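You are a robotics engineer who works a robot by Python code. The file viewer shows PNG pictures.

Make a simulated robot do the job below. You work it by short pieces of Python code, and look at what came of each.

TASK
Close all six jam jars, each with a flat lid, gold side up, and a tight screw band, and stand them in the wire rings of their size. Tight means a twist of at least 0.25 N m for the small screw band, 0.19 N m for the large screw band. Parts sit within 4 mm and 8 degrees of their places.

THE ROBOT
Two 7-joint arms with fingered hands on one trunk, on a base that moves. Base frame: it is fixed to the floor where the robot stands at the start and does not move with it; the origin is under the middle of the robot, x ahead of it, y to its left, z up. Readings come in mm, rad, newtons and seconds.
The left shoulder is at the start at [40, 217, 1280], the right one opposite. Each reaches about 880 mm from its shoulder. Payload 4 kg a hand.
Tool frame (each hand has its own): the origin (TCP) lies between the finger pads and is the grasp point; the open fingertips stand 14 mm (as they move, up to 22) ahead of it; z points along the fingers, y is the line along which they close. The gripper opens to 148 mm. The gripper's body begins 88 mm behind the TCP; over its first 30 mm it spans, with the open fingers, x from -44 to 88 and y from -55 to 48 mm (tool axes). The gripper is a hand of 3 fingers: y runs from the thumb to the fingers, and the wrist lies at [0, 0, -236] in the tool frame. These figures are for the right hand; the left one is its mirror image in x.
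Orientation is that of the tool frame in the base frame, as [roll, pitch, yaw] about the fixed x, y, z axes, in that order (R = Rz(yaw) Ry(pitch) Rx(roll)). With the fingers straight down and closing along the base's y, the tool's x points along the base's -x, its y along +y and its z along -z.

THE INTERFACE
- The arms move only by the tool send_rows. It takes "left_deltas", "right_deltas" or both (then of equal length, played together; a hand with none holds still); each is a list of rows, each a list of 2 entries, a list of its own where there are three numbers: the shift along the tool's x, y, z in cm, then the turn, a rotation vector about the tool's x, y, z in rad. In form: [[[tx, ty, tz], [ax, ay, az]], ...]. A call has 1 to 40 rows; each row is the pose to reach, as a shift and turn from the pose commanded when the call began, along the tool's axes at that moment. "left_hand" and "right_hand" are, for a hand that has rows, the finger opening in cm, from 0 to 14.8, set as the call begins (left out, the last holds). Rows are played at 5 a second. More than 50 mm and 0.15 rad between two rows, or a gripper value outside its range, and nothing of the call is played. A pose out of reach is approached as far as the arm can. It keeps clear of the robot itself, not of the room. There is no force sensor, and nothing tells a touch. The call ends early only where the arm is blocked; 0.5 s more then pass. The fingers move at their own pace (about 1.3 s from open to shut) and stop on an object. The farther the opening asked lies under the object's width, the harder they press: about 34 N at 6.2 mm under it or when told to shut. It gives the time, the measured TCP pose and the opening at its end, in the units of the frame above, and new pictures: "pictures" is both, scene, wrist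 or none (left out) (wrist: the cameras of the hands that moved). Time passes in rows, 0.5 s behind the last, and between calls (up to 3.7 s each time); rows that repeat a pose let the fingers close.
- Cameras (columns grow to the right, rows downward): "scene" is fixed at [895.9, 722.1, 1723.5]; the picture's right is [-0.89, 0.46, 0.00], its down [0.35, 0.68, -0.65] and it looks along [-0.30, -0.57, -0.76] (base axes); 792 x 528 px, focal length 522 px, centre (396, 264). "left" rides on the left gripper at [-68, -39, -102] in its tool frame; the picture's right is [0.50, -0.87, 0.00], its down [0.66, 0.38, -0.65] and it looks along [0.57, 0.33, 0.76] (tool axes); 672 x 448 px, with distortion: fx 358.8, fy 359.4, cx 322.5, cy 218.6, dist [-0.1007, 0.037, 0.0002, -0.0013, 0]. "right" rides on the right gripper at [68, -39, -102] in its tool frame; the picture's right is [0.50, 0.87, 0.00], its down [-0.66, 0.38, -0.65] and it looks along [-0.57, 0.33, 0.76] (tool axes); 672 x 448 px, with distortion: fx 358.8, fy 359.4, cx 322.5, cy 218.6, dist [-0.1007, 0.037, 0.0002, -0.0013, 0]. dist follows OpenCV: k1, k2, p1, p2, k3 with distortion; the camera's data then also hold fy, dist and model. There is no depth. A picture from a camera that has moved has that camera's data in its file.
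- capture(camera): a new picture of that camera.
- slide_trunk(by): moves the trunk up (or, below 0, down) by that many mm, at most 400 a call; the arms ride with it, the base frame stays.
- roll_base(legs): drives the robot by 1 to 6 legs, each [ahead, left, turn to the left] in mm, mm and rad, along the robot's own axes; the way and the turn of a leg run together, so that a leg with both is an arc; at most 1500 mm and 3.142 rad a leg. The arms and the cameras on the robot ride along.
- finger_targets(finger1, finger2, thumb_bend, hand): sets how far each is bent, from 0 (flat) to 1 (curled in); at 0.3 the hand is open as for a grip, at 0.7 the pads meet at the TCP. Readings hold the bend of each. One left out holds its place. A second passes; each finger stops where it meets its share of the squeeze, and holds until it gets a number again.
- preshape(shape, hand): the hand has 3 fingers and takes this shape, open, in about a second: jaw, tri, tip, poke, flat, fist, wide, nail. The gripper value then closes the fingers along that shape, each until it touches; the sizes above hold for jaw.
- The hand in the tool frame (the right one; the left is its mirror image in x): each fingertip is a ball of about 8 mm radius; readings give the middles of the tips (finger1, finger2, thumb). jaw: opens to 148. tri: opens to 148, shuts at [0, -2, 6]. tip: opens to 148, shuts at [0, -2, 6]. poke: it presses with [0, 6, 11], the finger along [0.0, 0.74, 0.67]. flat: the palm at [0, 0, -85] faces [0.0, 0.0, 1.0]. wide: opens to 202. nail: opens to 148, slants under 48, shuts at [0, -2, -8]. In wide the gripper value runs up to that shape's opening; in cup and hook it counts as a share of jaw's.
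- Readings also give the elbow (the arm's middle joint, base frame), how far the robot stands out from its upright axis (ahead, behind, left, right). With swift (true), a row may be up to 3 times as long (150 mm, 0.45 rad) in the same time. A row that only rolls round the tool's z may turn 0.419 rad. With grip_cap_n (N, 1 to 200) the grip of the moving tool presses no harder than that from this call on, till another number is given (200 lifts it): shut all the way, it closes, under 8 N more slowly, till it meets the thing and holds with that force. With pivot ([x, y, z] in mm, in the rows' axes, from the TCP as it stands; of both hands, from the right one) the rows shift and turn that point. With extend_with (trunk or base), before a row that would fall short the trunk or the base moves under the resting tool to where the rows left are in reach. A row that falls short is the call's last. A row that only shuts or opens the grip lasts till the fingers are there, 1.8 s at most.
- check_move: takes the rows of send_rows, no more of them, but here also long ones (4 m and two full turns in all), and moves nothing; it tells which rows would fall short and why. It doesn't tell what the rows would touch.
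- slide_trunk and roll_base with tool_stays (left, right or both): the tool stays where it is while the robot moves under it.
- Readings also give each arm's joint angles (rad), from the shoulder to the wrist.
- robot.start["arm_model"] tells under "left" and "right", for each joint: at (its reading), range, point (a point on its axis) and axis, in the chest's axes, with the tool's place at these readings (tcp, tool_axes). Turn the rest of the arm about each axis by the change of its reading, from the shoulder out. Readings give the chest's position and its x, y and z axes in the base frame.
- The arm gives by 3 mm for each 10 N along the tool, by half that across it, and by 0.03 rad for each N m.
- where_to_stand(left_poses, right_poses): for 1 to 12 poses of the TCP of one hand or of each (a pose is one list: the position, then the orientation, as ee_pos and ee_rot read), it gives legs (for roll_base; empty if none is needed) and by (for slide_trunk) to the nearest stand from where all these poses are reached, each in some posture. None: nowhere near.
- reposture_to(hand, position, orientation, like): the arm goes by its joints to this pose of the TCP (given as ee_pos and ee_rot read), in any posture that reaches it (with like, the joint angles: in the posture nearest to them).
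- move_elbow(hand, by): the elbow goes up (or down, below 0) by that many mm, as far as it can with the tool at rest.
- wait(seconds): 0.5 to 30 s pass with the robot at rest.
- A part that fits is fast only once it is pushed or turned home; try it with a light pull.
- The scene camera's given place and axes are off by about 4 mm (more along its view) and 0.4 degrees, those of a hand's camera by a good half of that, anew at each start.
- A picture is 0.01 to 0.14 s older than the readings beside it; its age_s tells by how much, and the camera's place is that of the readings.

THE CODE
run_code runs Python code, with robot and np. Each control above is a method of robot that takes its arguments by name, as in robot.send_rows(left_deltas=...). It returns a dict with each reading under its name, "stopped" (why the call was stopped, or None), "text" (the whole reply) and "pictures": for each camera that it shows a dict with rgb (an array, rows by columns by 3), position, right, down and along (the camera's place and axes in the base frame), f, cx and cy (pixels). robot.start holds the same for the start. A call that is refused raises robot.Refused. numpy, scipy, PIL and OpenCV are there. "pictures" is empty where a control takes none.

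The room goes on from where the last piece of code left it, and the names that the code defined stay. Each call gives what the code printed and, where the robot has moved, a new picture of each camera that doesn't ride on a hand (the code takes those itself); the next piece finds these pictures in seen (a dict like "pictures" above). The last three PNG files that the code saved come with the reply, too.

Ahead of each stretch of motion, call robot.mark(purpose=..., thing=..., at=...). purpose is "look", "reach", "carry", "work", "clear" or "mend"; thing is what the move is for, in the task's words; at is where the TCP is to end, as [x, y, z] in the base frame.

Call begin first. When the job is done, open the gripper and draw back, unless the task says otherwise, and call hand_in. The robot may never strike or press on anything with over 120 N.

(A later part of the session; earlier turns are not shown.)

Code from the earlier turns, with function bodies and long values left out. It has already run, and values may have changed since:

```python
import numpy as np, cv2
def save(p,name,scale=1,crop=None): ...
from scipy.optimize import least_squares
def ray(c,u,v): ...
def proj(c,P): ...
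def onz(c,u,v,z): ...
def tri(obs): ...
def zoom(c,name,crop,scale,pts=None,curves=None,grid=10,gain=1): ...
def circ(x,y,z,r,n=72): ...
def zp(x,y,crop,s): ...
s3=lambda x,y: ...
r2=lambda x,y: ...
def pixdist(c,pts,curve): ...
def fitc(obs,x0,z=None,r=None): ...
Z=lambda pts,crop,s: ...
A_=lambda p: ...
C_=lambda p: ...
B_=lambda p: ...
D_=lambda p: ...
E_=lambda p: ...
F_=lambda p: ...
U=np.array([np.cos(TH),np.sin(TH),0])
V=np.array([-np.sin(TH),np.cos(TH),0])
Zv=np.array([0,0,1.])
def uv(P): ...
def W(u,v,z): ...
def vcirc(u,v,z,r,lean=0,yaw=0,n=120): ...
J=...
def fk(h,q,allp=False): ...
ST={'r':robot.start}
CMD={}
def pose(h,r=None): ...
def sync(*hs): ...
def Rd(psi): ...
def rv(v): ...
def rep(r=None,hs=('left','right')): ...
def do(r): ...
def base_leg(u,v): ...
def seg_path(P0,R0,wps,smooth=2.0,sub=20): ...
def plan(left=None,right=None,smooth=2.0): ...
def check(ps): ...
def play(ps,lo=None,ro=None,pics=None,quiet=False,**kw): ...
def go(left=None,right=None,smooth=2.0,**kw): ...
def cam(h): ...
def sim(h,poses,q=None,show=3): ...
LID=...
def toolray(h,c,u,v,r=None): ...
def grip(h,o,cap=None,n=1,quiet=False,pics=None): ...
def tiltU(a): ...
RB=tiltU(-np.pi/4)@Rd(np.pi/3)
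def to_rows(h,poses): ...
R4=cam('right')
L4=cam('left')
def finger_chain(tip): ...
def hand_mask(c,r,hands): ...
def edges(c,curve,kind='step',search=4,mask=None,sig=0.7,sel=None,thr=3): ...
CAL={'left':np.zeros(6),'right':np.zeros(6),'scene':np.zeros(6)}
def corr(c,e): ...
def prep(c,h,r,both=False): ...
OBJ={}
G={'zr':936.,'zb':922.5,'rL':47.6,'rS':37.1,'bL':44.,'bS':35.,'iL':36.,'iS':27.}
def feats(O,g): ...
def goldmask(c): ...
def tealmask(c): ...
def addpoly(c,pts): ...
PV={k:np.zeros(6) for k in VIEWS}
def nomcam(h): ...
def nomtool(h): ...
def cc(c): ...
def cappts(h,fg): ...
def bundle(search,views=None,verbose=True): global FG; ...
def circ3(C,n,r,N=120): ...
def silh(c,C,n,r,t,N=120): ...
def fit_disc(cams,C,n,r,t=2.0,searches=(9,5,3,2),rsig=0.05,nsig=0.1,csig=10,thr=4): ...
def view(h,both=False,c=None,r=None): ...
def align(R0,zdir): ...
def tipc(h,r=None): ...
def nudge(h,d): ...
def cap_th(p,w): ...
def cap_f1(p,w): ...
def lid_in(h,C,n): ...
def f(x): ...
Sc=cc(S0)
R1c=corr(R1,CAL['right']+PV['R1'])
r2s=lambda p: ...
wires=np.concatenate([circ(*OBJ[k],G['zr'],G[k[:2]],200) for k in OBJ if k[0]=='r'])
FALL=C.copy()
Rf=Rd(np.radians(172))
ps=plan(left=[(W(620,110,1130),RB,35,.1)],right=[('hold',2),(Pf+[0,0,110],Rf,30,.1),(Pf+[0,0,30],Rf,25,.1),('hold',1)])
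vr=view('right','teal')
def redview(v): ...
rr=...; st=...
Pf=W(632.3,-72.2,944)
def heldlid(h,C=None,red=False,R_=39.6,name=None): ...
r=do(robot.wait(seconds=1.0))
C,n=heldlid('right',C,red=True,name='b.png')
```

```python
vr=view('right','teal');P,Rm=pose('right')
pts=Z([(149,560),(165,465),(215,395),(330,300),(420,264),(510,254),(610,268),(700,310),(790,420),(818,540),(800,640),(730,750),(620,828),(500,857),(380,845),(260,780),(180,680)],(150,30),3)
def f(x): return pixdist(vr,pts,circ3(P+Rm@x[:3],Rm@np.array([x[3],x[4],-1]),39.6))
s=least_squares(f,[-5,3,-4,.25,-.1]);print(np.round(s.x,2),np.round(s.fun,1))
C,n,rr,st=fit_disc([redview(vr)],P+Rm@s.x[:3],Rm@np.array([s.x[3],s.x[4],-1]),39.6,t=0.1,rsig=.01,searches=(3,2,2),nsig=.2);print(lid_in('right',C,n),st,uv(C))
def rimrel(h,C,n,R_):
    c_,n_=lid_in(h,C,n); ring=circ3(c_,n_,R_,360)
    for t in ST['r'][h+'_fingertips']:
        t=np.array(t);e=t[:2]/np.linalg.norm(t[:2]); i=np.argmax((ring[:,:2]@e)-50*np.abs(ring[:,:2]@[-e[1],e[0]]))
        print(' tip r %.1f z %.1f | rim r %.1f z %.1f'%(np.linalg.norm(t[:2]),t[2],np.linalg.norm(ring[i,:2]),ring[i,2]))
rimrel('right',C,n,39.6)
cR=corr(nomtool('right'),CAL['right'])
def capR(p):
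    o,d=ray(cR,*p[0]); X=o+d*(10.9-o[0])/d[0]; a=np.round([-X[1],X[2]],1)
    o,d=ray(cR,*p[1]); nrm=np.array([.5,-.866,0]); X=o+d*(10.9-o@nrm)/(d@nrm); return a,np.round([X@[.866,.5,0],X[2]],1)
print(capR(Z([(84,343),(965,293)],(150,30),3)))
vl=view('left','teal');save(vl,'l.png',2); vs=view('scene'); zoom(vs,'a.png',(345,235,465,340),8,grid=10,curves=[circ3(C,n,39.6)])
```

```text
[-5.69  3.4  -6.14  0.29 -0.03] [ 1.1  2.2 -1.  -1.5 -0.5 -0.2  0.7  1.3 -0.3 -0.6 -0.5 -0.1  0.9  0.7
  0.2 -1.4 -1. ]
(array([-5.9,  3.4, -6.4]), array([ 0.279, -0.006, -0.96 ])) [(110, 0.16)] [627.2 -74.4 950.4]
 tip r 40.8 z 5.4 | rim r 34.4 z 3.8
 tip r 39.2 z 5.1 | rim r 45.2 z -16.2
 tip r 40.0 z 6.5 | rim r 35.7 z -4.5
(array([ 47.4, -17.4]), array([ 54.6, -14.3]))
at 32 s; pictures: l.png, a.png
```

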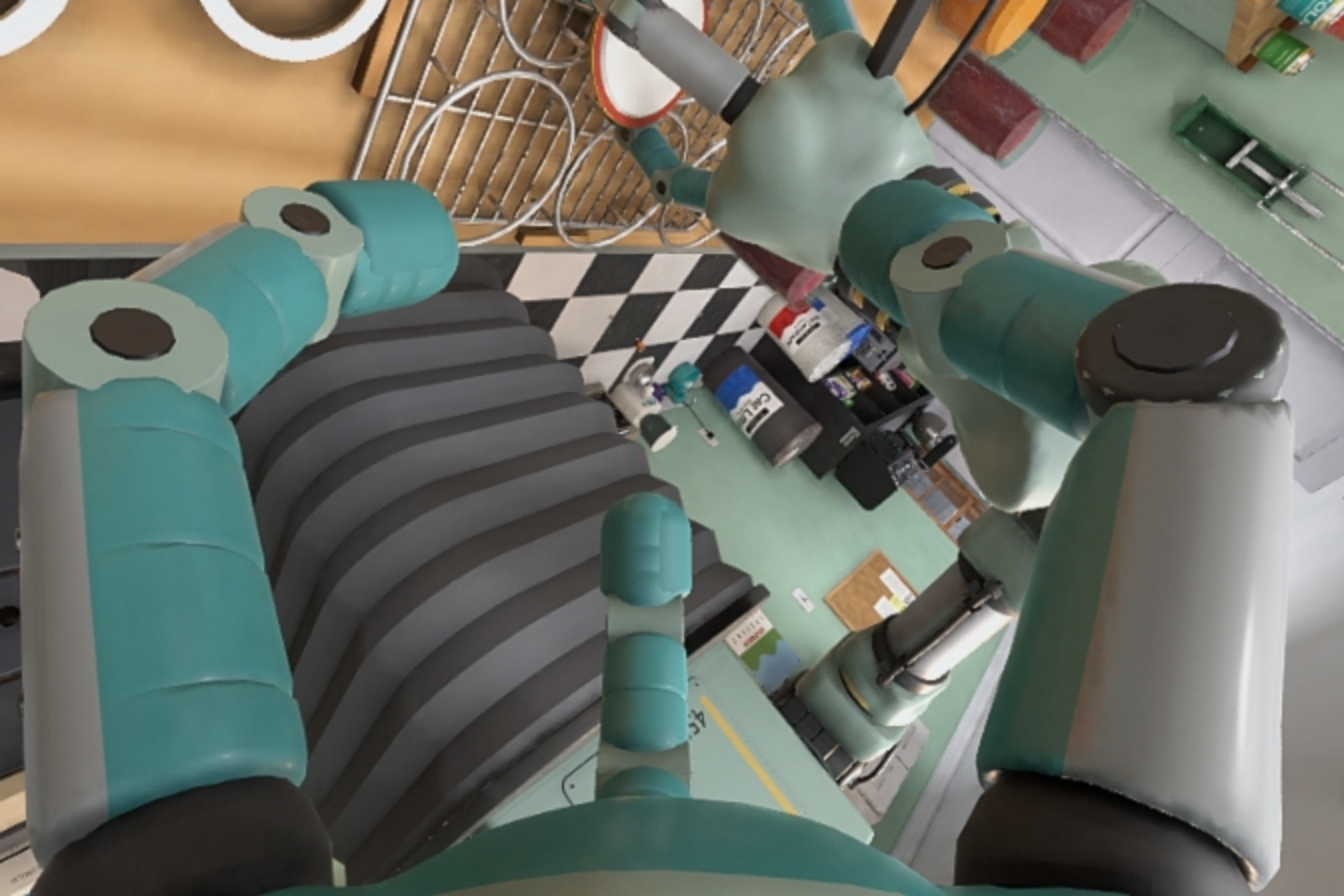

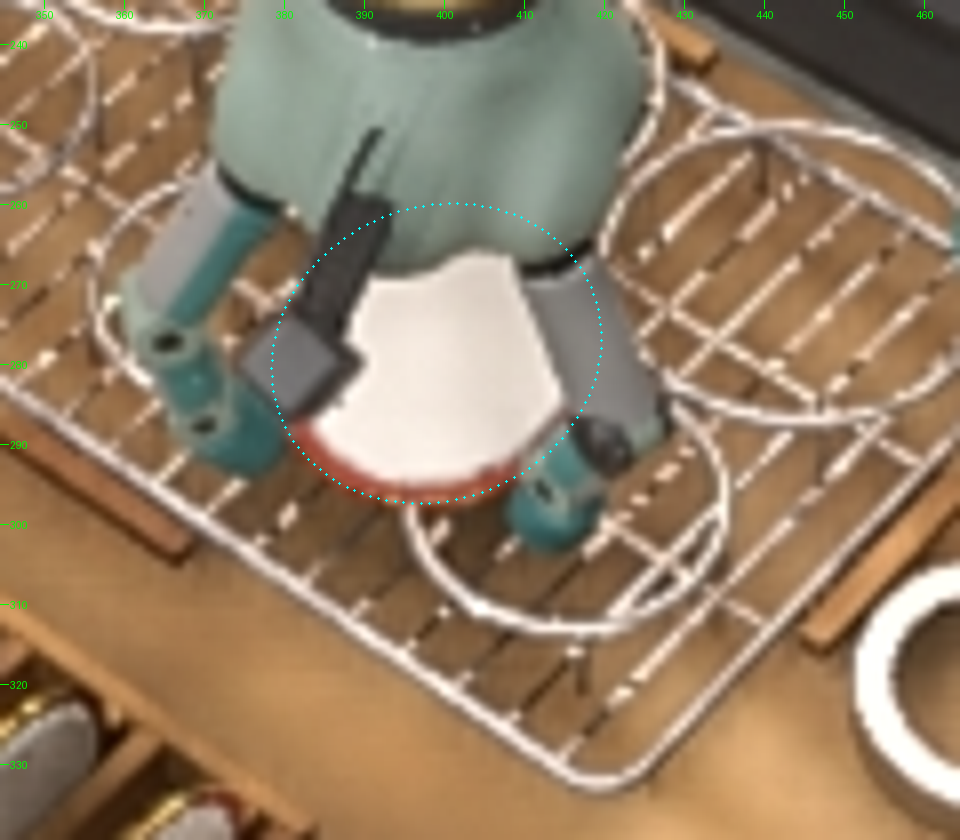

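```python
cin,nin=lid_in('right',C,n); cin=cin.astype(float); nin=nin/np.linalg.norm(nin)
Rr=Rd(np.radians(120)); Pr=W(625,-120,1095)
Cw=Pr+Rr@cin; nw=Rr@nin          # nw: white side
def pinch_pose(Cw,gold,frm,R_,depth=13):
    frm=frm-(frm@gold)*gold; frm/=np.linalg.norm(frm)
    z=-frm;y=-gold;Rm=np.c_[np.cross(y,z),y,z]
    return Cw-Rm@np.array([0,-3.,R_-depth+6]),Rm
Pp,Rp=pinch_pose(Cw,-nw,V,39.6); print(uv(Pp),uv(Rp[:,2]*100),uv(nw*100))
ps=plan(right=[(CMD['right'][0]+[0,0,30],None,12,.1),(Pr,Rr,22,.08),('hold',1)],left=[('hold',1),(Pp-Rp[:,2]*110+[0,0,20],tiltU(-1.15)@Rd(2.1),30,.14),(Pp-Rp[:,2]*60,Rp,30,.14),('hold',1)])
check(ps);sim('left',ps['left'],show=4)
```

```text
[ 620.7  -85.6 1112. ] [ -3.6 -97.1 -23.6] [ 14.5 -23.9  96. ]
21 rows; every row is in reach
left fingertips at the last pose, as now bent (base frame): [[556.0, 194.0, 1153.0], [627.0, 223.0, 1141.0], [576.0, 219.0, 1080.0]]
right fingertips at the last pose, as now bent (base frame): [[637.0, 97.0, 1090.0], [582.0, 139.0, 1090.0], [645.0, 166.0, 1089.0]]
0 [ 1.38  1.11 -1.25  1.64 -1.43  1.6  -0.53] [ 364.4  382.6 1257.1] 0.0
4 [ 1.34  1.06 -1.23  1.61 -1.31  1.56 -0.16] [ 377.7  373.4 1247.3] 0.0
8 [ 1.26  1.04 -1.19  1.65 -1.12  1.37  0.39] [ 381.2  368.5 1230.6] 0.0
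12 [ 1.22  1.   -1.22  1.66 -1.    1.26  0.87] [ 388.7  361.1 1219.1] 0.001
16 [ 1.19  0.97 -1.28  1.65 -0.86  1.17  1.32] [ 395.1  353.4 1207.4] 0.001
20 [ 1.18  0.96 -1.31  1.66 -0.79  1.1   1.54] [ 396.   351.1 1201.7] 0.0
20 [ 1.18  0.96 -1.31  1.66 -0.79  1.1   1.54] [ 396.   351.1 1201.7] 0.0
at 32 s; pictures: scene
```

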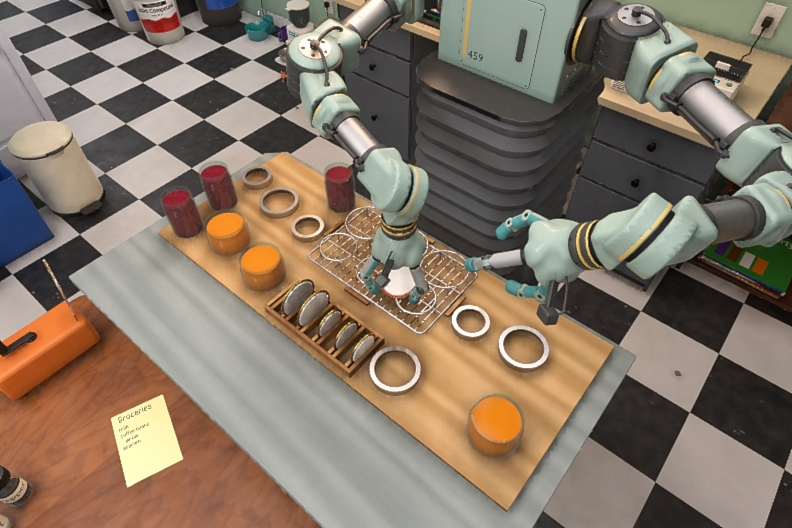

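```python
robot.mark(purpose='mend',thing='fallen large flat lid',at=list(Pr))
play(ps,lo=24); print(tipc('right'))
P,Rm=pose('right');vr=view('right','teal');vl=view('left','teal')
C,n,rr,st=fit_disc([redview(vr)],P+Rm@cin,Rm@nin,39.6,t=0.1,rsig=.01,searches=(5,3,2,2),nsig=.2);print(lid_in('right',C,n),st,uv(C));rimrel('right',C,n,39.6)
zoom(vr,'a.png',(0,0,672,448),2,curves=[circ3(C,n,rr)],grid=0);zoom(vl,'b.png',(0,0,672,448),2,curves=[circ3(C,n,rr)],grid=0)
```

```text
t 36.8 stopped None chest z 1284.5
  left uvz [ 622.6  -29.3 1127.1] z-axis [-0.031 -0.971 -0.236] psi -2.601 open 24.5  err(uvz) [-0.3 -1.9  1. ] rot(tool) [-0.0004  0.0045  0.0016]
     q [1.18, 0.976, -1.316, 1.689, -0.78, 1.077, 1.555] elbow [ 392.2  350.6 1207.2] tips [[-18.5, 10.2, 6.1], [17.0, 10.1, 5.9], [0.0, -20.1, 6.1]]
  right uvz [ 625.4 -118.8 1095.2] z-axis [ 0.007 -0.002 -1.   ] psi 2.097 open 56.1  err(uvz) [0.4 1.2 0.2] rot(tool) [ 0.0056  0.005  -0.0022]
     q [1.733, 0.147, -1.646, 1.559, -2.002, 1.84, 0.3] elbow [ 541.  -389.3 1343.9] tips [[31.4, 18.2, 6.2], [-31.1, 17.0, 6.4], [-0.2, -36.3, 6.1]]
(array([ 0.5, -0.3]), 36.0, 6.2)
(array([-6.9,  3. , -7.7]), array([ 0.243, -0.03 , -0.969])) [(16, 0.58)] [ 619.3 -114.4 1102.8]
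 tip r 36.3 z 6.2 | rim r 33.8 z 0.9
 tip r 35.4 z 6.4 | rim r 46.1 z -16.7
 tip r 36.3 z 6.1 | rim r 36.0 z -4.9
at 37 s; pictures: scene, a.png, b.png
```

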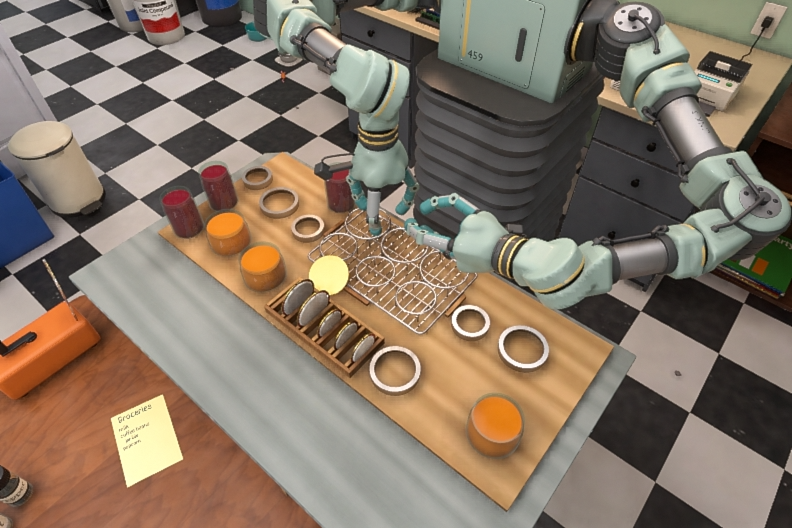

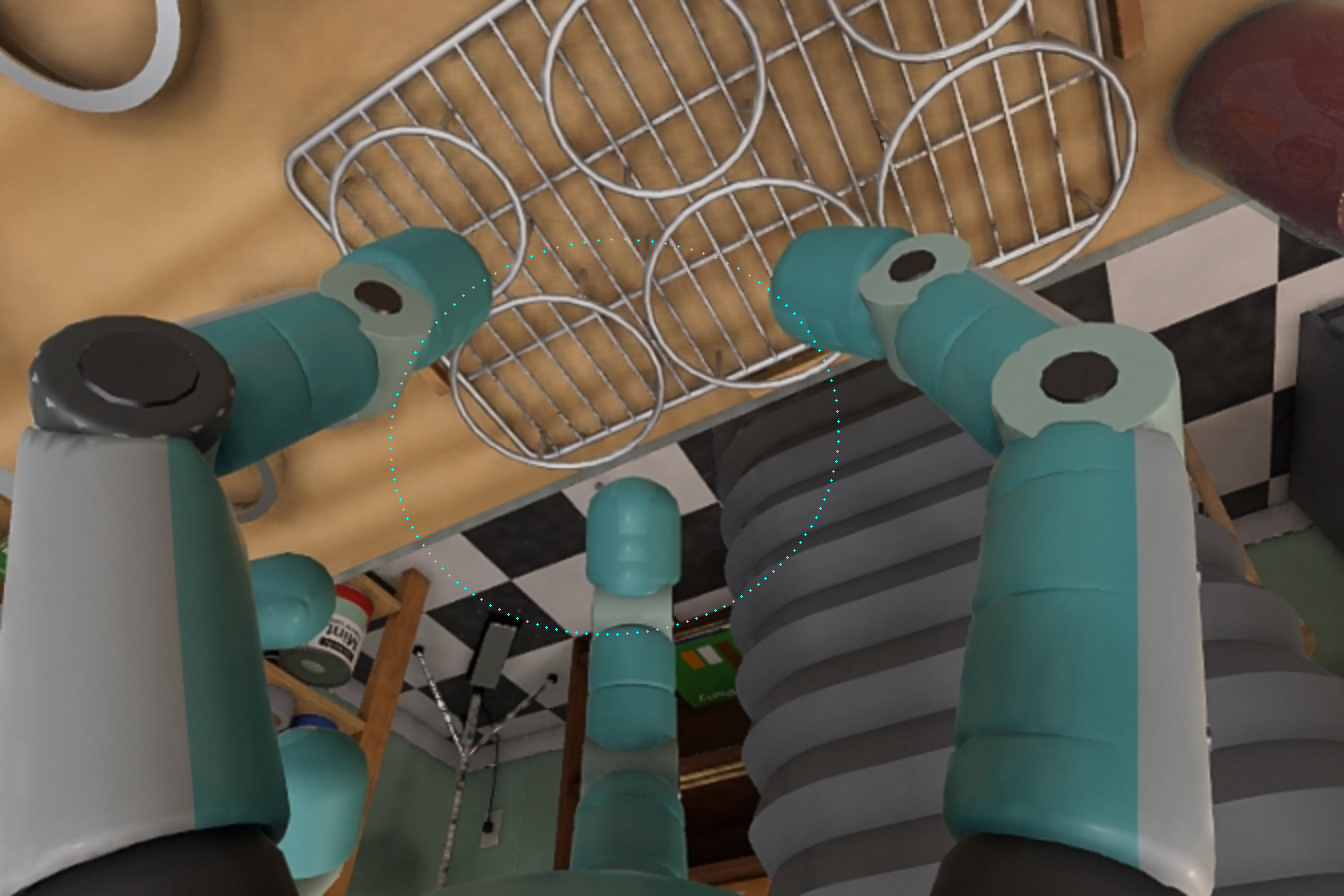

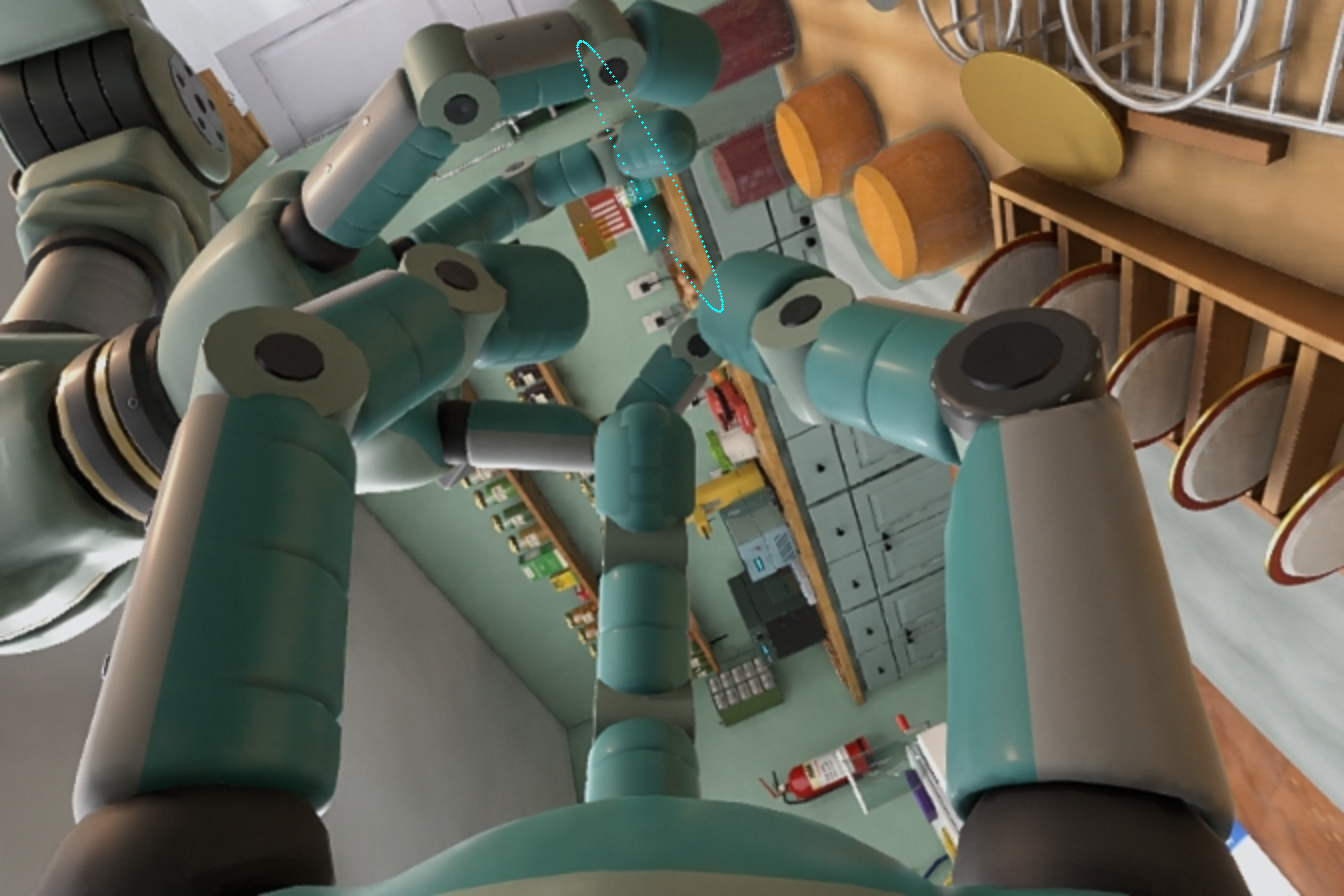

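```python
vs=view('scene'); vs['mask']=vs['mask']*0
ps_=[(309,274),(313,263),(322,256.5),(331,255.5),(342,260),(348,270),(347,281),(340,290),(328,294),(316,290)]
pl=r2s([(961,80),(970,58),(1000,50),(1050,62),(1095,95),(1124,150),(1115,177),(1085,183),(1040,172),(985,130)])
def f(x): return np.r_[pixdist(vs,ps_,circ3(x[:3],[x[3],x[4],1],39.6)),pixdist(vl,pl,circ3(x[:3],[x[3],x[4],1],39.6))]
s=least_squares(f,np.r_[W(700,-195,915),0,0]);print(uv(s.x[:3]),s.x[3:],np.round(s.fun,1))
C,n,rr,st=fit_disc([vs,vl],s.x[:3],[s.x[3],s.x[4],1],39.6,t=1.5,rsig=.05,searches=(2.5,2,2),nsig=.2);print(uv(C),uv(n*100),rr,st)
zoom(vs,'a.png',(285,225,385,320),10,curves=[silh(vs,C,n,rr,1.5)]);zoom(vl,'b.png',(450,0,660,140),6,curves=[silh(vl,C,n,rr,1.5)],gain=1.2)
```

```text
[ 692.3 -199.2  929. ] [0.33292024 0.35616773] [-0.3 -0.3 -0.7 -1.3 -1.  -0.1  0.5  0.7  0.5  0.1  0.7  0.8 -0.2  0.3
 -0.1 -0.6  0.4 -0.6  0.1  0.1]
[ 692.6 -198.8  930.2] [42.3 14.6 89.4] 39.58981054321425 [(108, 0.64), (117, 0.13)]
at 37 s; pictures: a.png, b.png
```

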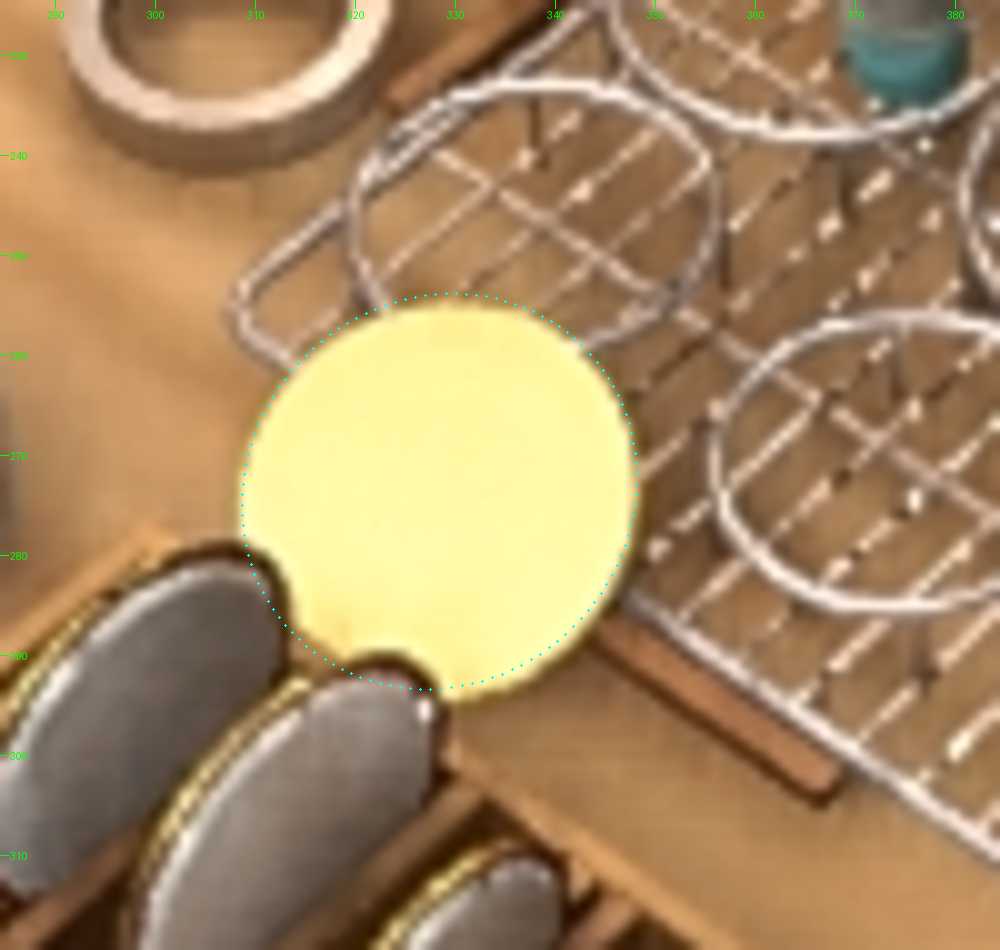

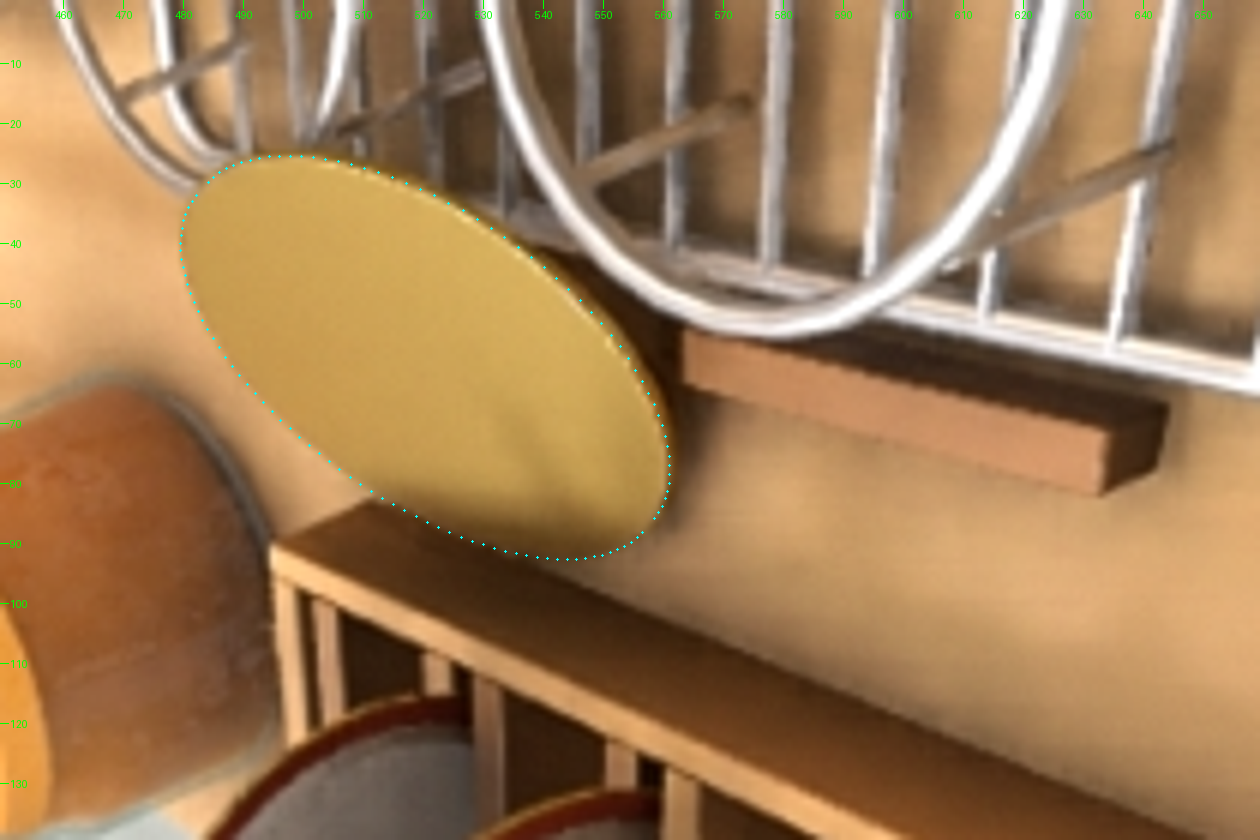

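```python
FC,Fn=C.copy(),n.copy()
def chain(r_,thumb):
    xs=[8,24,40,61,82]
    dj=np.interp(r_,xs,[22,35.5,47.4,61.5,77] if thumb else [27,40.5,54,67.9,79]); dz=np.interp(r_,xs,[-15,-17,-17.4,-18.7,-18.5] if thumb else [-11,-12.5,-14.3,-17.3,-18.5])
    mj=np.interp(r_,xs,[49,56,63,69,68] if thumb else [49,55,61,67.8,68]); mz=np.interp(r_,xs,[-41,-43,-45,-48,-48] if thumb else [-39,-41,-43,-47,-48])
    return [(38,-85),(mj,mz),(dj,dz),(r_,6)]
def handpts(h,r_,body=True):
    s=1 if h=='right' else -1; out=[]
    rs=r_ if np.ndim(r_) else [r_]*3
    for e,th,rr_ in zip(([s*.866,.5],[-s*.866,.5],[0,-1]),(0,0,1),rs):
        ch=[np.array([e[0]*a,e[1]*a,b]) for a,b in chain(rr_,th)]
        for a,b,ra,rb in zip(ch[:-1],ch[1:],(12,11,9.5),(12,9.5,8)):
            for t in np.linspace(0,1,6): out.append(np.r_[a+(b-a)*t,ra+(rb-ra)*t])
    if body:
        for z_ in (-110,-135): out.append([0,0,z_,48])
        out+= [[0,0,-180,40],[0,0,-236,60],[s*74,-43,-110,20]]
    return np.array(out,float)
obst=np.concatenate([wires]+[vcirc(783,LID[k][1]+1.5,LID[k][2],LID[k][3]) for k in (2,3,4)])
from scipy.spatial import cKDTree
tree=cKDTree(obst)
def clear(h,P,Rm,r_):
    H=handpts(h,r_); X=P+H[:,:3]@Rm.T
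    return min((tree.query(X)[0]-H[:,3]-1.7).min(),(X[:,2]-H[:,3]-917.5).min())
up=Zv-(Zv@Fn)*Fn; up/=np.linalg.norm(up); side=np.cross(up,Fn)
if side@V<0: side=-side
def slant_pose(C_,n_,e,m,p=12,yaw=0):
    e2=rv(n_*yaw)@e
    z=-e2*np.cos(m)-n_*np.sin(m); y=n_*np.cos(m)-e2*np.sin(m); Rm=np.c_[np.cross(y,z),y,z]
    M=C_+e*(39.6-p)-n_*.9
    return M-6*z+3.2*y,Rm,e2
res=[]
for a in range(-90,91,10):
    e=up*np.cos(np.radians(a))+side*np.sin(np.radians(a))
    for m in (25,30,35,40,45):
        for yw in (-30,-15,0,15,30):
            P,Rm,e2=slant_pose(FC,Fn,e,np.radians(m),12,np.radians(yw))
            c=min(clear('right',P,Rm,13),clear('right',P,Rm,21),clear('right',P+e2*10,Rm,21),clear('right',P+e2*16+[0,0,12],Rm,21))
            res.append((round(c,1),a,m,yw,uv(Rm[:,2]*100)))
for m in (25,30,35,40,45): print(sorted([x for x in res if x[2]==m],key=lambda x:-x[0])[:3])
```

```text
[(np.float64(-2.0), -60, 25, -15, array([ 15.4,  73.1, -66.5])), (np.float64(-2.7), -60, 25, 0, array([ -5.2,  81.2, -58.1])), (np.float64(-2.7), 50, 25, 30, array([ 64.3, -10.6, -75.9]))]
[(np.float64(-0.3), -50, 30, 15, array([-15.8,  77.6, -61.1])), (np.float64(-1.0), -60, 30, -15, array([ 10.6,  68.5, -72.1])), (np.float64(-1.2), -40, 30, 30, array([-22.7,  78.3, -58. ]))]
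[(np.float64(0.7), -50, 35, 15, array([-19.2,  71.9, -66.8])), (np.float64(-0.4), -50, 35, 30, array([-38.6,  72. , -57.7])), (np.float64(-0.7), -60, 35, 0, array([-12.8,  70.6, -69.6]))]
[(np.float64(1.8), -50, 40, 15, array([-22.5,  65.7, -72. ])), (np.float64(0.5), -50, 40, 30, array([-40.6,  65.8, -63.4])), (np.float64(0.4), -60, 40, 0, array([-16.5,  64.5, -74.6]))]
[(np.float64(2.6), -50, 45, 15, array([-25.6,  59. , -76.6])), (np.float64(1.6), -60, 45, 0, array([-20. ,  57.9, -79.1])), (np.float64(1.5), -50, 45, 30, array([-42.3,  59.1, -68.7]))]
at 37 s; pictures: none, as the robot has not moved
```

```python
R4c=corr(R4,CAL['right']+PV['R4']);L4c=corr(L4,CAL['left']+PV['L4'])
# frame wire: points along the far long side and the right short side
def linefit(obs,axis):
    def f(x):
        out=[]
        for c,pts in obs:
            for p in pts:
                X=onz(c,*p,x[1]); out.append(X@axis-x[0])
        return out
    s=least_squares(f,[680 if axis is U else -280,915]);return np.round(s.x,1),np.round(s.fun,1)
print('far side',linefit([(R4c,r2s([(900,110),(1130,305),(1320,460)])),(Sc,B_([(400,88),(700,294),(960,475)])),(R1c,r2s([(520,380),(650,438),(800,500)]))],U))
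print('right side',linefit([(R1c,r2s([(490,325),(560,190),(620,80)])),(Sc,A_([(975,668),(1040,615),(1160,522)]))],V))
# posts of the rings (top, foot) in the first right picture after driving
for t,b in [((612,385),(606,412)),((657,318),(660,335)),((568,275),(566,296)),((728,355),(731,378)),((752,448),(748,478))]:
    print(uv(onz(R1c,*r2(*t),916)),uv(onz(R1c,*r2(*b),936.6)))
zoom(R1c,'a.png',(230,115,420,260),7,gain=1.2)
rim=circ3(FC,Fn,39.6,36)
for p in rim:
    d=np.linalg.norm(p[:2]-OBJ['rS1'])
    if p[2]>925: print(uv(p),'from S1 centre %.1f'%d)
```

```text
far side (array([680.6, 909.4]), array([-0.5, -0.6,  2. , -0.8, -0.4,  0.6,  0.7,  1.1, -2.2]))
right side (array([-280.3,  910.5]), array([-0.1, -0.2,  0.4, -0.2, -0.5,  0.7]))
[ 653.4 -204.9  916. ] [ 657.5 -205.7  936.6]
[ 602.4 -205.4  916. ] [ 599.6 -205.6  936.6]
[ 603.3 -257.7  916. ] [ 603.4 -256.9  936.6]
[ 602.9 -159.2  916. ] [ 603.7 -159.   936.6]
[ 652.3 -107.3  916. ] [ 659.4 -108.   936.6]
[ 686.3 -159.9  926.8] from S1 centre 88.9
[ 680.3 -161.2  929.8] from S1 centre 84.2
[ 674.6 -163.6  932.9] from S1 centre 79.1
[ 669.5 -167.2  935.9] from S1 centre 73.4
[ 665.1 -171.6  938.7] from S1 centre 67.3
[ 661.5 -177.   941.3] from S1 centre 60.9
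[ 658.8 -182.9  943.5] from S1 centre 54.4
[ 657.2 -189.4  945.3] from S1 centre 48.0
[ 656.7 -196.1  946.7] from S1 centre 42.1
[ 657.2 -203.   947.6] from S1 centre 37.1
[ 658.8 -209.7  947.9] from S1 centre 33.8
[ 661.5 -216.   947.7] from S1 centre 32.7
[ 665.1 -221.9  946.9] from S1 centre 34.0
[ 669.5 -227.   945.7] from S1 centre 37.5
[ 674.6 -231.3  944. ] from S1 centre 42.5
[ 680.3 -234.6  941.8] from S1 centre 48.4
[ 686.3 -236.9  939.3] from S1 centre 54.6
[ 692.6 -237.9  936.6] from S1 centre 60.9
[ 698.8 -237.8  933.6] from S1 centre 67.1
[ 704.8 -236.5  930.5] from S1 centre 73.0
[ 710.5 -234.   927.4] from S1 centre 78.5
at 37 s; pictures: a.png
```

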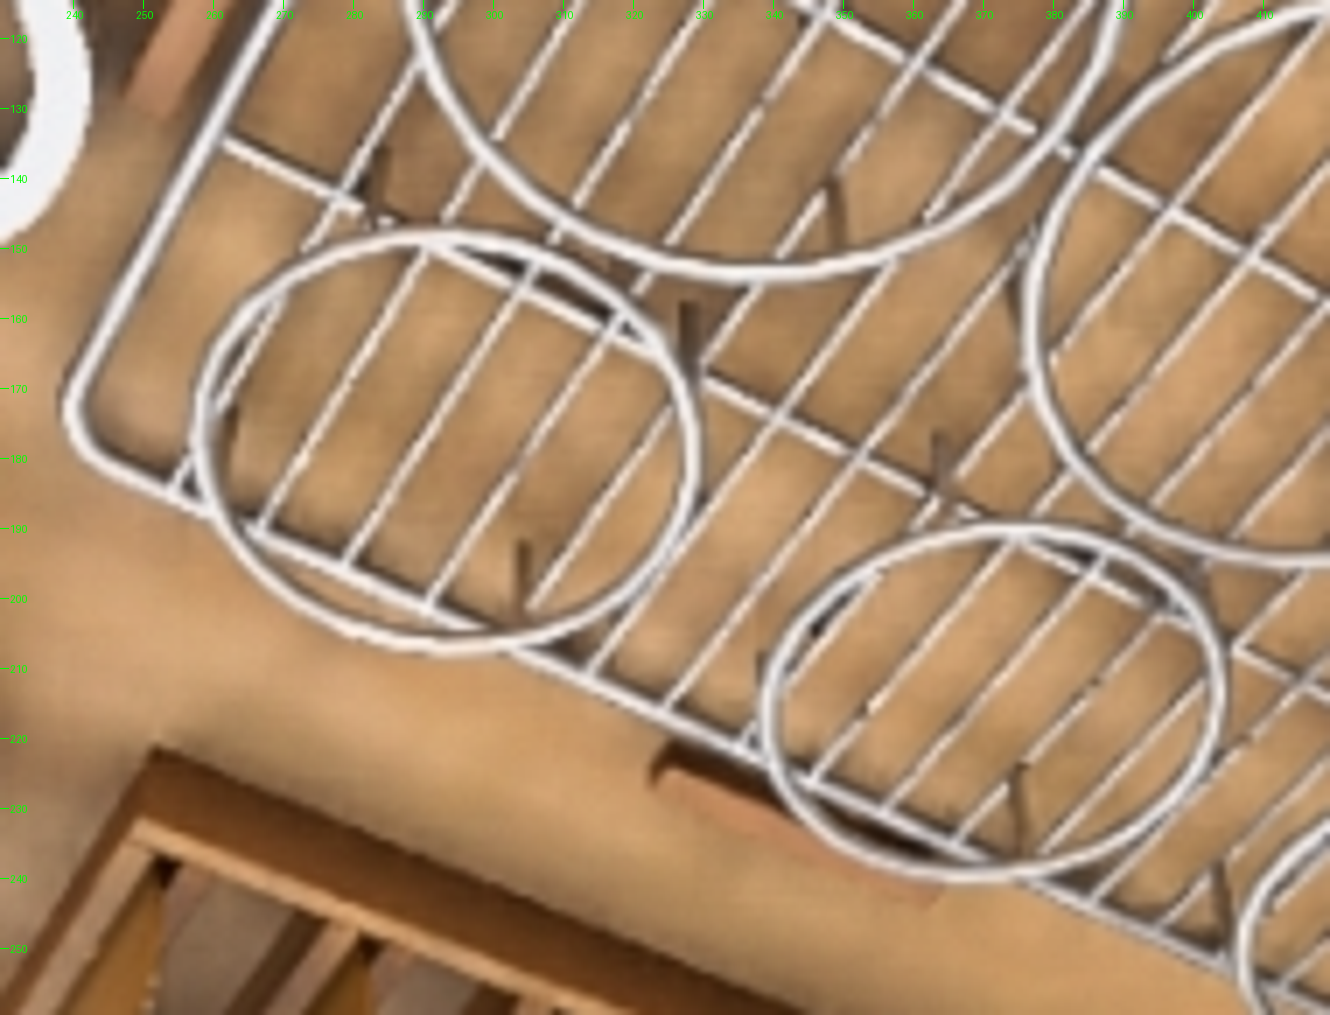

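```python
ZB=908.0
i1,p1,_=edges(vl,silh(vl,FC,Fn,39.6,1.5),'step',2,vl['mask'],thr=4)
ps_=Z([(243,500),(262,410),(330,337),(450,303),(560,328),(625,410),(638,480),(615,590),(550,672),(460,703)],(285,225),10)
def f(x):
    n_=np.array([x[3],x[4],1]);n_/=np.linalg.norm(n_)
    return np.r_[pixdist(vs,ps_,silh(vs,x[:3],n_,x[5],1.5)),.5*pixdist(vl,p1,silh(vl,x[:3],n_,x[5],1.5)),(x[2]-x[5]*np.hypot(*n_[:2])-ZB-1)*2,(x[5]-39.7)*2]
s=least_squares(f,np.r_[FC,Fn[:2]/Fn[2],39.6],loss='soft_l1',f_scale=.4);FC=s.x[:3];Fn=np.r_[s.x[3:5],1];Fn/=np.linalg.norm(Fn);print(uv(FC),uv(Fn*100),s.x[5],np.round(s.fun[:10],1),np.round(s.fun[-2:],1))
print('lid above ring wire',min((FC-w)@Fn for w in wires if np.linalg.norm((w-FC)-((w-FC)@Fn)*Fn)<39.6))
posts=[np.r_[OBJ[k]+G[k[:2]]*(U*a+V*b)[:2]*.707,z] for k in OBJ if k[0]=='r' for a in(-1,1) for b in(-1,1) for z in range(912,937,3)]
def cyl(p,r_,z0,z1): return np.concatenate([circ(p[0],p[1],z,r_,60) for z in np.linspace(z0,z1,8)])
obst=np.concatenate([wires,posts]+[vcirc(783,LID[k][1]+1.5,LID[k][2],LID[k][3]) for k in (2,3,4)]+[cyl(J['L2'],43,908,967),cyl(J['S1'],34,908,1004),cyl(OBJ['bS2'],35,908,923),np.array([W(736,v,z) for v in range(-240,-20,3) for z in(915,926)])])
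tree=cKDTree(obst)
def clear(h,P,Rm,r_):
    H=handpts(h,r_); X=P+H[:,:3]@Rm.T
    floor=np.where(X@U<687,912.5,908)
    return min((tree.query(X)[0]-H[:,3]-1.7).min(),(X[:,2]-H[:,3]-floor).min())
up=Zv-(Zv@Fn)*Fn; up/=np.linalg.norm(up); side=np.cross(up,Fn)
if side@V<0: side=-side
res=[]
for a in range(-90,91,10):
    e=up*np.cos(np.radians(a))+side*np.sin(np.radians(a))
    for m in (20,25,30,35,40):
        for yw in (-30,-15,0,15,30):
            P,Rm,e2=slant_pose(FC,Fn,e,np.radians(m),12,np.radians(yw))
            c=min(clear('right',P,Rm,13),clear('right',P,Rm,21),clear('right',P+e2*10,Rm,21),clear('right',P+e2*16+[0,0,12],Rm,21))
            res.append((round(float(c),1),a,m,yw,uv(Rm[:,2]*100).tolist()))
for m in (20,25,30,35,40): print(sorted([x for x in res if x[2]==m],key=lambda x:-x[0])[:4])
```

```text
[ 692.8 -199.4  929.8] [42.5 14.6 89.3] 39.825440492137844 [-0.4  0.  -0.4 -1.   0.   0.2  0.3  1.1  2.   1.5] [5.8 0.3]
lid above ring wire 7.7204374256410135
[(-2.8, 30, 20, -15, [63.2, -48.5, -60.4]), (-2.8, 40, 20, 0, [65.9, -41.2, -62.9]), (-3.2, 50, 20, 15, [68.0, -33.6, -65.1]), (-3.3, 60, 20, 30, [69.5, -25.8, -67.1])]
[(-3.1, -50, 25, 0, [8.7, 76.4, -63.9]), (-3.1, 50, 25, 30, [64.1, -10.8, -76.0]), (-4.0, 40, 25, 0, [59.6, -41.1, -69.0]), (-4.1, 30, 25, -15, [57.0, -48.2, -66.6])]
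[(-2.5, 50, 30, 30, [57.1, -11.7, -81.2]), (-2.7, -50, 30, 0, [4.2, 71.6, -69.7]), (-3.0, -60, 30, -15, [10.6, 68.4, -72.2]), (-3.5, 30, 30, -15, [50.4, -47.4, -72.2])]
[(-0.1, -50, 35, 15, [-19.3, 71.9, -66.8]), (-0.9, -40, 35, 30, [-25.7, 72.6, -63.8]), (-1.4, -60, 35, -15, [5.7, 63.2, -77.3]), (-1.6, 50, 35, 30, [49.8, -12.5, -85.8])]
[(2.7, -50, 40, 15, [-22.5, 65.7, -72.0]), (0.4, -60, 40, 0, [-16.5, 64.5, -74.6]), (-0.2, -60, 40, -15, [0.8, 57.6, -81.8]), (-0.2, 40, 40, 0, [38.3, -38.9, -83.8])]
at 37 s; pictures: none, as the robot has not moved
```

```python
lidpts3=np.concatenate([circ3(FC,Fn,r_,90) for r_ in np.linspace(5,39.6,14)]+[circ3(FC-Fn*d,Fn,35,120) for d in (2,4,5)])
ltree=cKDTree(lidpts3)
def clear2(h,P,Rm,r_,lid=False):
    H=handpts(h,r_); X=P+H[:,:3]@Rm.T
    floor=np.where(X@U<687,912.5,908)
    d,j=tree.query(X); d=d-H[:,3]-1.7; fl=X[:,2]-H[:,3]-floor
    i=d.argmin(); out=(round(float(d[i]),1),int(i),uv(obst[j[i]]).round().tolist(),round(float(fl.min()),1))
    if lid:
        dl=ltree.query(X)[0]-H[:,3]-.9; out+=('lid f %.1f t %.1f'%(dl[:36].min(),dl[36:54].min()),)
    return out
def slant_pose(C_,n_,e,m,p=12,yaw=0):
    e2=rv(n_*yaw)@e
    z=-e2*np.cos(m)-n_*np.sin(m); y=n_*np.cos(m)-e2*np.sin(m); Rm=np.c_[np.cross(y,z),y,z]
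    M=C_+e*(39.6-p)
    return M-6*z+3.2*y,Rm,e2
for a,m,yw in [(-50,40,15),(-50,30,0),(-60,30,-15),(-70,30,0),(-70,40,0),(-60,35,0),(40,40,0),(40,20,0),(50,30,30),(45,30,15),(50,35,15),(60,35,30)]:
    e=up*np.cos(np.radians(a))+side*np.sin(np.radians(a))
    P,Rm,e2=slant_pose(FC,Fn,e,np.radians(m),13,np.radians(yw))
    print(a,m,yw,'closed',clear2('right',P,Rm,12),'open',clear2('right',P,Rm,22,True),'back',clear2('right',P+e2*10,Rm,22,True))
```

```text
-50 40 15 closed (3.3, 52, [669.0, -234.0, 937.0], 12.0) open (3.3, 52, [668.0, -239.0, 937.0], 6.4, 'lid f 2.0 t 1.1') back (4.3, 53, [666.0, -244.0, 937.0], 8.3, 'lid f 2.0 t 7.4')
-50 30 0 closed (-2.3, 49, [666.0, -244.0, 937.0], 11.4) open (-2.6, 49, [663.0, -250.0, 937.0], 5.2, 'lid f 3.4 t 2.4') back (-1.9, 51, [663.0, -250.0, 937.0], 8.0, 'lid f 3.4 t 6.9')
-60 30 -15 closed (-0.2, 47, [665.0, -247.0, 937.0], 9.9) open (-0.8, 47, [662.0, -252.0, 937.0], 3.7, 'lid f 3.4 t 2.4') back (-2.4, 23, [740.0, -276.0, 967.0], 6.9, 'lid f 3.4 t 6.6')
-70 30 0 closed (-13.3, 54, [723.0, -315.0, 967.0], 3.8) open (-13.3, 54, [723.0, -315.0, 967.0], 0.3, 'lid f 3.4 t 2.4') back (-11.6, 54, [725.0, -324.0, 967.0], 1.8, 'lid f 3.4 t 6.9')
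-70 40 0 closed (-0.5, 54, [724.0, -297.0, 967.0], 12.7) open (-0.5, 54, [724.0, -297.0, 967.0], 6.9, 'lid f 2.0 t 1.2') back (-0.0, 21, [760.0, -267.0, 967.0], 8.4, 'lid f 2.0 t 7.7')
-60 35 0 closed (3.3, 21, [747.0, -271.0, 967.0], 10.0) open (3.1, 22, [752.0, -269.0, 967.0], 3.9, 'lid f 2.7 t 1.8') back (-1.8, 22, [747.0, -271.0, 967.0], 6.2, 'lid f 2.7 t 7.3')
40 40 0 closed (3.1, 46, [635.0, -167.0, 937.0], 14.4) open (0.2, 46, [629.0, -167.0, 937.0], 9.7, 'lid f 2.0 t 1.2') back (-0.0, 49, [630.0, -167.0, 937.0], 13.2, 'lid f 2.0 t 7.7')
40 20 0 closed (-3.2, 44, [622.0, -166.0, 937.0], 10.0) open (-1.0, 44, [618.0, -164.0, 937.0], 4.9, 'lid f 4.4 t 3.9') back (-2.4, 46, [621.0, -165.0, 937.0], 8.3, 'lid f 4.4 t 6.1')
50 30 30 closed (-0.0, 46, [634.0, -194.0, 937.0], 12.0) open (-2.9, 47, [633.0, -194.0, 937.0], 6.4, 'lid f 3.5 t 2.4') back (-2.5, 50, [633.0, -194.0, 937.0], 10.6, 'lid f 3.4 t 5.9')
45 30 15 closed (2.1, 49, [642.0, -195.0, 937.0], 12.7) open (0.2, 49, [636.0, -194.0, 937.0], 6.9, 'lid f 3.4 t 2.4') back (0.7, 51, [636.0, -194.0, 937.0], 10.8, 'lid f 3.5 t 6.6')
50 35 15 closed (-0.2, 45, [629.0, -167.0, 937.0], 12.4) open (-2.6, 46, [629.0, -167.0, 937.0], 7.2, 'lid f 2.7 t 1.7') back (-2.1, 49, [630.0, -167.0, 937.0], 10.9, 'lid f 2.8 t 7.0')
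60 35 30 closed (-0.9, 46, [636.0, -167.0, 937.0], 10.8) open (-3.3, 46, [630.0, -167.0, 937.0], 5.7, 'lid f 2.7 t 1.6') back (-2.8, 49, [632.0, -167.0, 937.0], 9.6, 'lid f 2.8 t 6.1')
at 37 s; pictures: none, as the robot has not moved
```

```python
a,m,yw=-50,39,15
e=up*np.cos(np.radians(a))+side*np.sin(np.radians(a))
Pp,Rp,e2=slant_pose(FC,Fn,e,np.radians(m),13,np.radians(yw))
pre=Pp+e2*18-Rp[:,2]*35
print(uv(Pp),uv(pre),[clear2('right',Pp+e2*18-Rp[:,2]*d,Rp,22,True) for d in (0,10,20,35)])
HO=W(630,-40,1085)
ps=plan(right=[(pre-Rp[:,2]*40+[0,0,25],Rp,30,.14),(pre,Rp,20,.1),('hold',1)],left=[('hold',3),(HO+[0,0,70],Rd(np.pi),30,.13),('hold',1)])
check(ps);sim('right',ps['right'],show=4);sim('left',ps['left'],show=6)
```

```text
[ 687.4 -225.3  943.6] [ 694.  -266.4  971.8] [(0.3, 22, [747.0, -271.0, 967.0], 9.6, 'lid f 2.2 t 13.0'), (0.1, 23, [752.0, -269.0, 967.0], 16.7, 'lid f 9.1 t 16.6'), (2.1, 26, [747.0, -271.0, 967.0], 23.8, 'lid f 17.7 t 23.0'), (4.9, 28, [743.0, -273.0, 967.0], 34.4, 'lid f 31.7 t 35.2')]
24 rows; every row is in reach
left fingertips at the last pose, as now bent (base frame): [[583.0, 192.0, 1150.0], [616.0, 206.0, 1150.0], [588.0, 227.0, 1150.0]]
right fingertips at the last pose, as now bent (base frame): [[713.0, 37.0, 991.0], [768.0, 52.0, 966.0], [738.0, 0.0, 948.0]]
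0 [ 1.72  0.14 -1.65  1.51 -1.99  1.85  0.29] [ 543.2 -388.5 1338.3] 0.001
4 [ 1.65  0.21 -1.62  1.33 -1.9   1.93  0.48] [ 544.1 -411.7 1311.2] 0.002
8 [ 1.55  0.29 -1.56  1.16 -1.82  1.99  0.72] [ 539.7 -442.8 1279.5] 0.0
12 [ 1.45  0.4  -1.46  1.05 -1.75  1.98  1.05] [ 527.6 -480.  1246.7] 0.0
16 [ 1.33  0.52 -1.32  1.04 -1.67  1.88  1.48] [ 505.1 -522.8 1214. ] 0.0
20 [ 1.2   0.56 -1.24  1.07 -1.65  1.72  1.75] [ 488.6 -534.4 1177.2] 0.001
23 [ 1.17  0.54 -1.24  1.07 -1.65  1.68  1.75] [ 487.9 -528.8 1167.2] 0.0
0 [ 1.18  0.97 -1.32  1.66 -0.78  1.1   1.54] [ 395.8  350.9 1203. ] 0.0
6 [ 1.48  0.93 -1.5   1.73 -1.1   1.15  1.87] [ 419.8  342.6 1265.2] 0.0
12 [ 1.95  0.6  -1.83  1.74 -1.58  1.53  2.2 ] [ 477.8  249.6 1394.4] 0.0
18 [ 2.04  0.44 -1.93  1.7  -1.67  1.66  2.21] [ 489.4  198.4 1430.1] 0.0
23 [ 2.04  0.44 -1.93  1.7  -1.67  1.66  2.21] [ 489.4  198.4 1430.1] 0.0
at 37 s; pictures: scene
```

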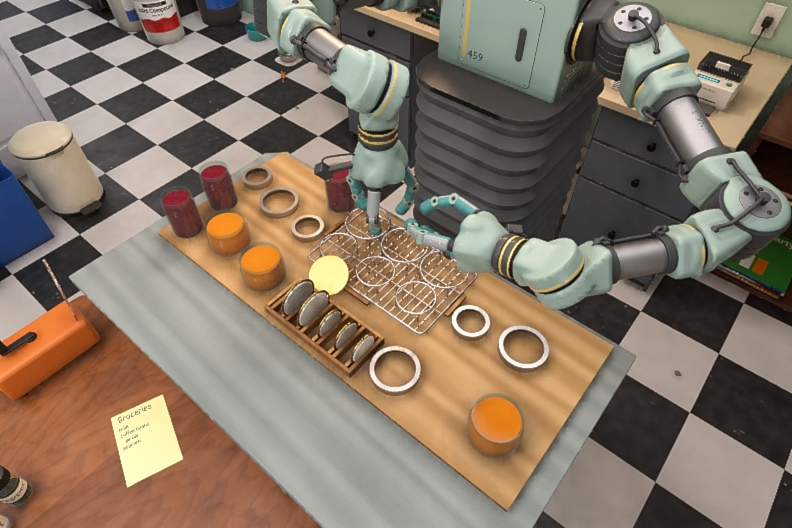

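```python
obst=np.concatenate([wires,posts]+[vcirc(783,LID[k][1]+1.5,LID[k][2],LID[k][3]) for k in (2,3,4)]+[cyl((823.1,16.3),42,908,953),cyl((823.1,16.3),38.5,953,966),cyl(J['S1'],34,908,1004),cyl(OBJ['bS2'],35,908,923),np.array([W(736,v,z) for v in range(-240,-20,3) for z in(915,926)])])
tree=cKDTree(obst)
mid=Pp+e2*13+[0,0,2]; pre=mid+W(-2,-14,36)
for t in np.linspace(0,1,5): print(clear2('right',pre+(mid-pre)*t,Rp,22,True))
for t in np.linspace(0,1,4): print(clear2('right',mid+(Pp-mid)*t,Rp,22,True))
ps=plan(right=[(pre+W(-15,-15,60),Rp,30,.14),(pre,Rp,20,.1),('hold',1)],left=[('hold',5),(HO+[0,0,70],Rd(np.pi),30,.13),('hold',1)])
print(min(clear2('right',P,Rm,25)[0] for P,Rm in ps['right']))
```

```text
(25.8, 53, [661.0, -253.0, 937.0], 46.6, 'lid f 34.7 t 30.1')
(17.4, 53, [662.0, -252.0, 937.0], 37.6, 'lid f 26.4 t 21.9')
(9.7, 53, [663.0, -250.0, 937.0], 28.6, 'lid f 18.6 t 14.6')
(4.3, 53, [664.0, -248.0, 937.0], 19.6, 'lid f 11.3 t 9.6')
(3.9, 53, [666.0, -245.0, 937.0], 10.6, 'lid f 3.9 t 8.6')
(3.9, 53, [666.0, -245.0, 937.0], 10.6, 'lid f 3.9 t 8.6')
(3.4, 53, [667.0, -242.0, 937.0], 9.2, 'lid f 3.3 t 5.8')
(3.4, 52, [667.0, -242.0, 937.0], 7.7, 'lid f 2.8 t 2.9')
(3.4, 52, [668.0, -239.0, 937.0], 6.2, 'lid f 2.2 t 1.2')
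24.6
at 37 s; pictures: none, as the robot has not moved
```

```python
robot.mark(purpose='mend',thing='fallen large flat lid',at=list(Pp))
play(ps,ro=28,lo=100)
vr=view('right','teal'); vl2=view('left','teal')
zoom(vr,'a.png',(0,0,672,448),2,curves=[silh(vr,FC,Fn,39.7,1.5),circ(*OBJ['rS1'],G['zr'],G['rS'])],grid=0,gain=1.2)
zoom(vl2,'b.png',(0,0,672,448),2,curves=[silh(vl2,FC,Fn,39.7,1.5)],grid=0,gain=1.2)
```

```text
t 42.8 stopped None chest z 1284.1
  left uvz [ 629.5  -39.8 1155.3] z-axis [ 0.001 -0.004 -1.   ] psi -3.139 open 98.5  err(uvz) [-0.5  0.2  0.3] rot(tool) [-0.0036  0.001  -0.003 ]
     q [2.044, 0.456, -1.913, 1.723, -1.676, 1.669, 2.225] elbow [ 485.3  203.7 1429. ] tips [[-49.5, 28.7, 6.0], [49.9, 28.8, 4.8], [0.0, -58.9, 6.0]]
  right uvz [ 684.8 -251.5  984.3] z-axis [-0.217  0.668 -0.712] psi -0.463 open 27.0  err(uvz) [0.2 0.6 0.3] rot(tool) [ 0.0018 -0.0033 -0.0046]
     q [1.148, 0.557, -1.169, 1.204, -1.716, 1.681, 1.873] elbow [ 480.1 -536.7 1163.5] tips [[19.9, 11.2, 5.8], [-19.1, 11.1, 6.2], [-0.4, -21.6, 6.2]]
at 43 s; pictures: scene, a.png, b.png
```

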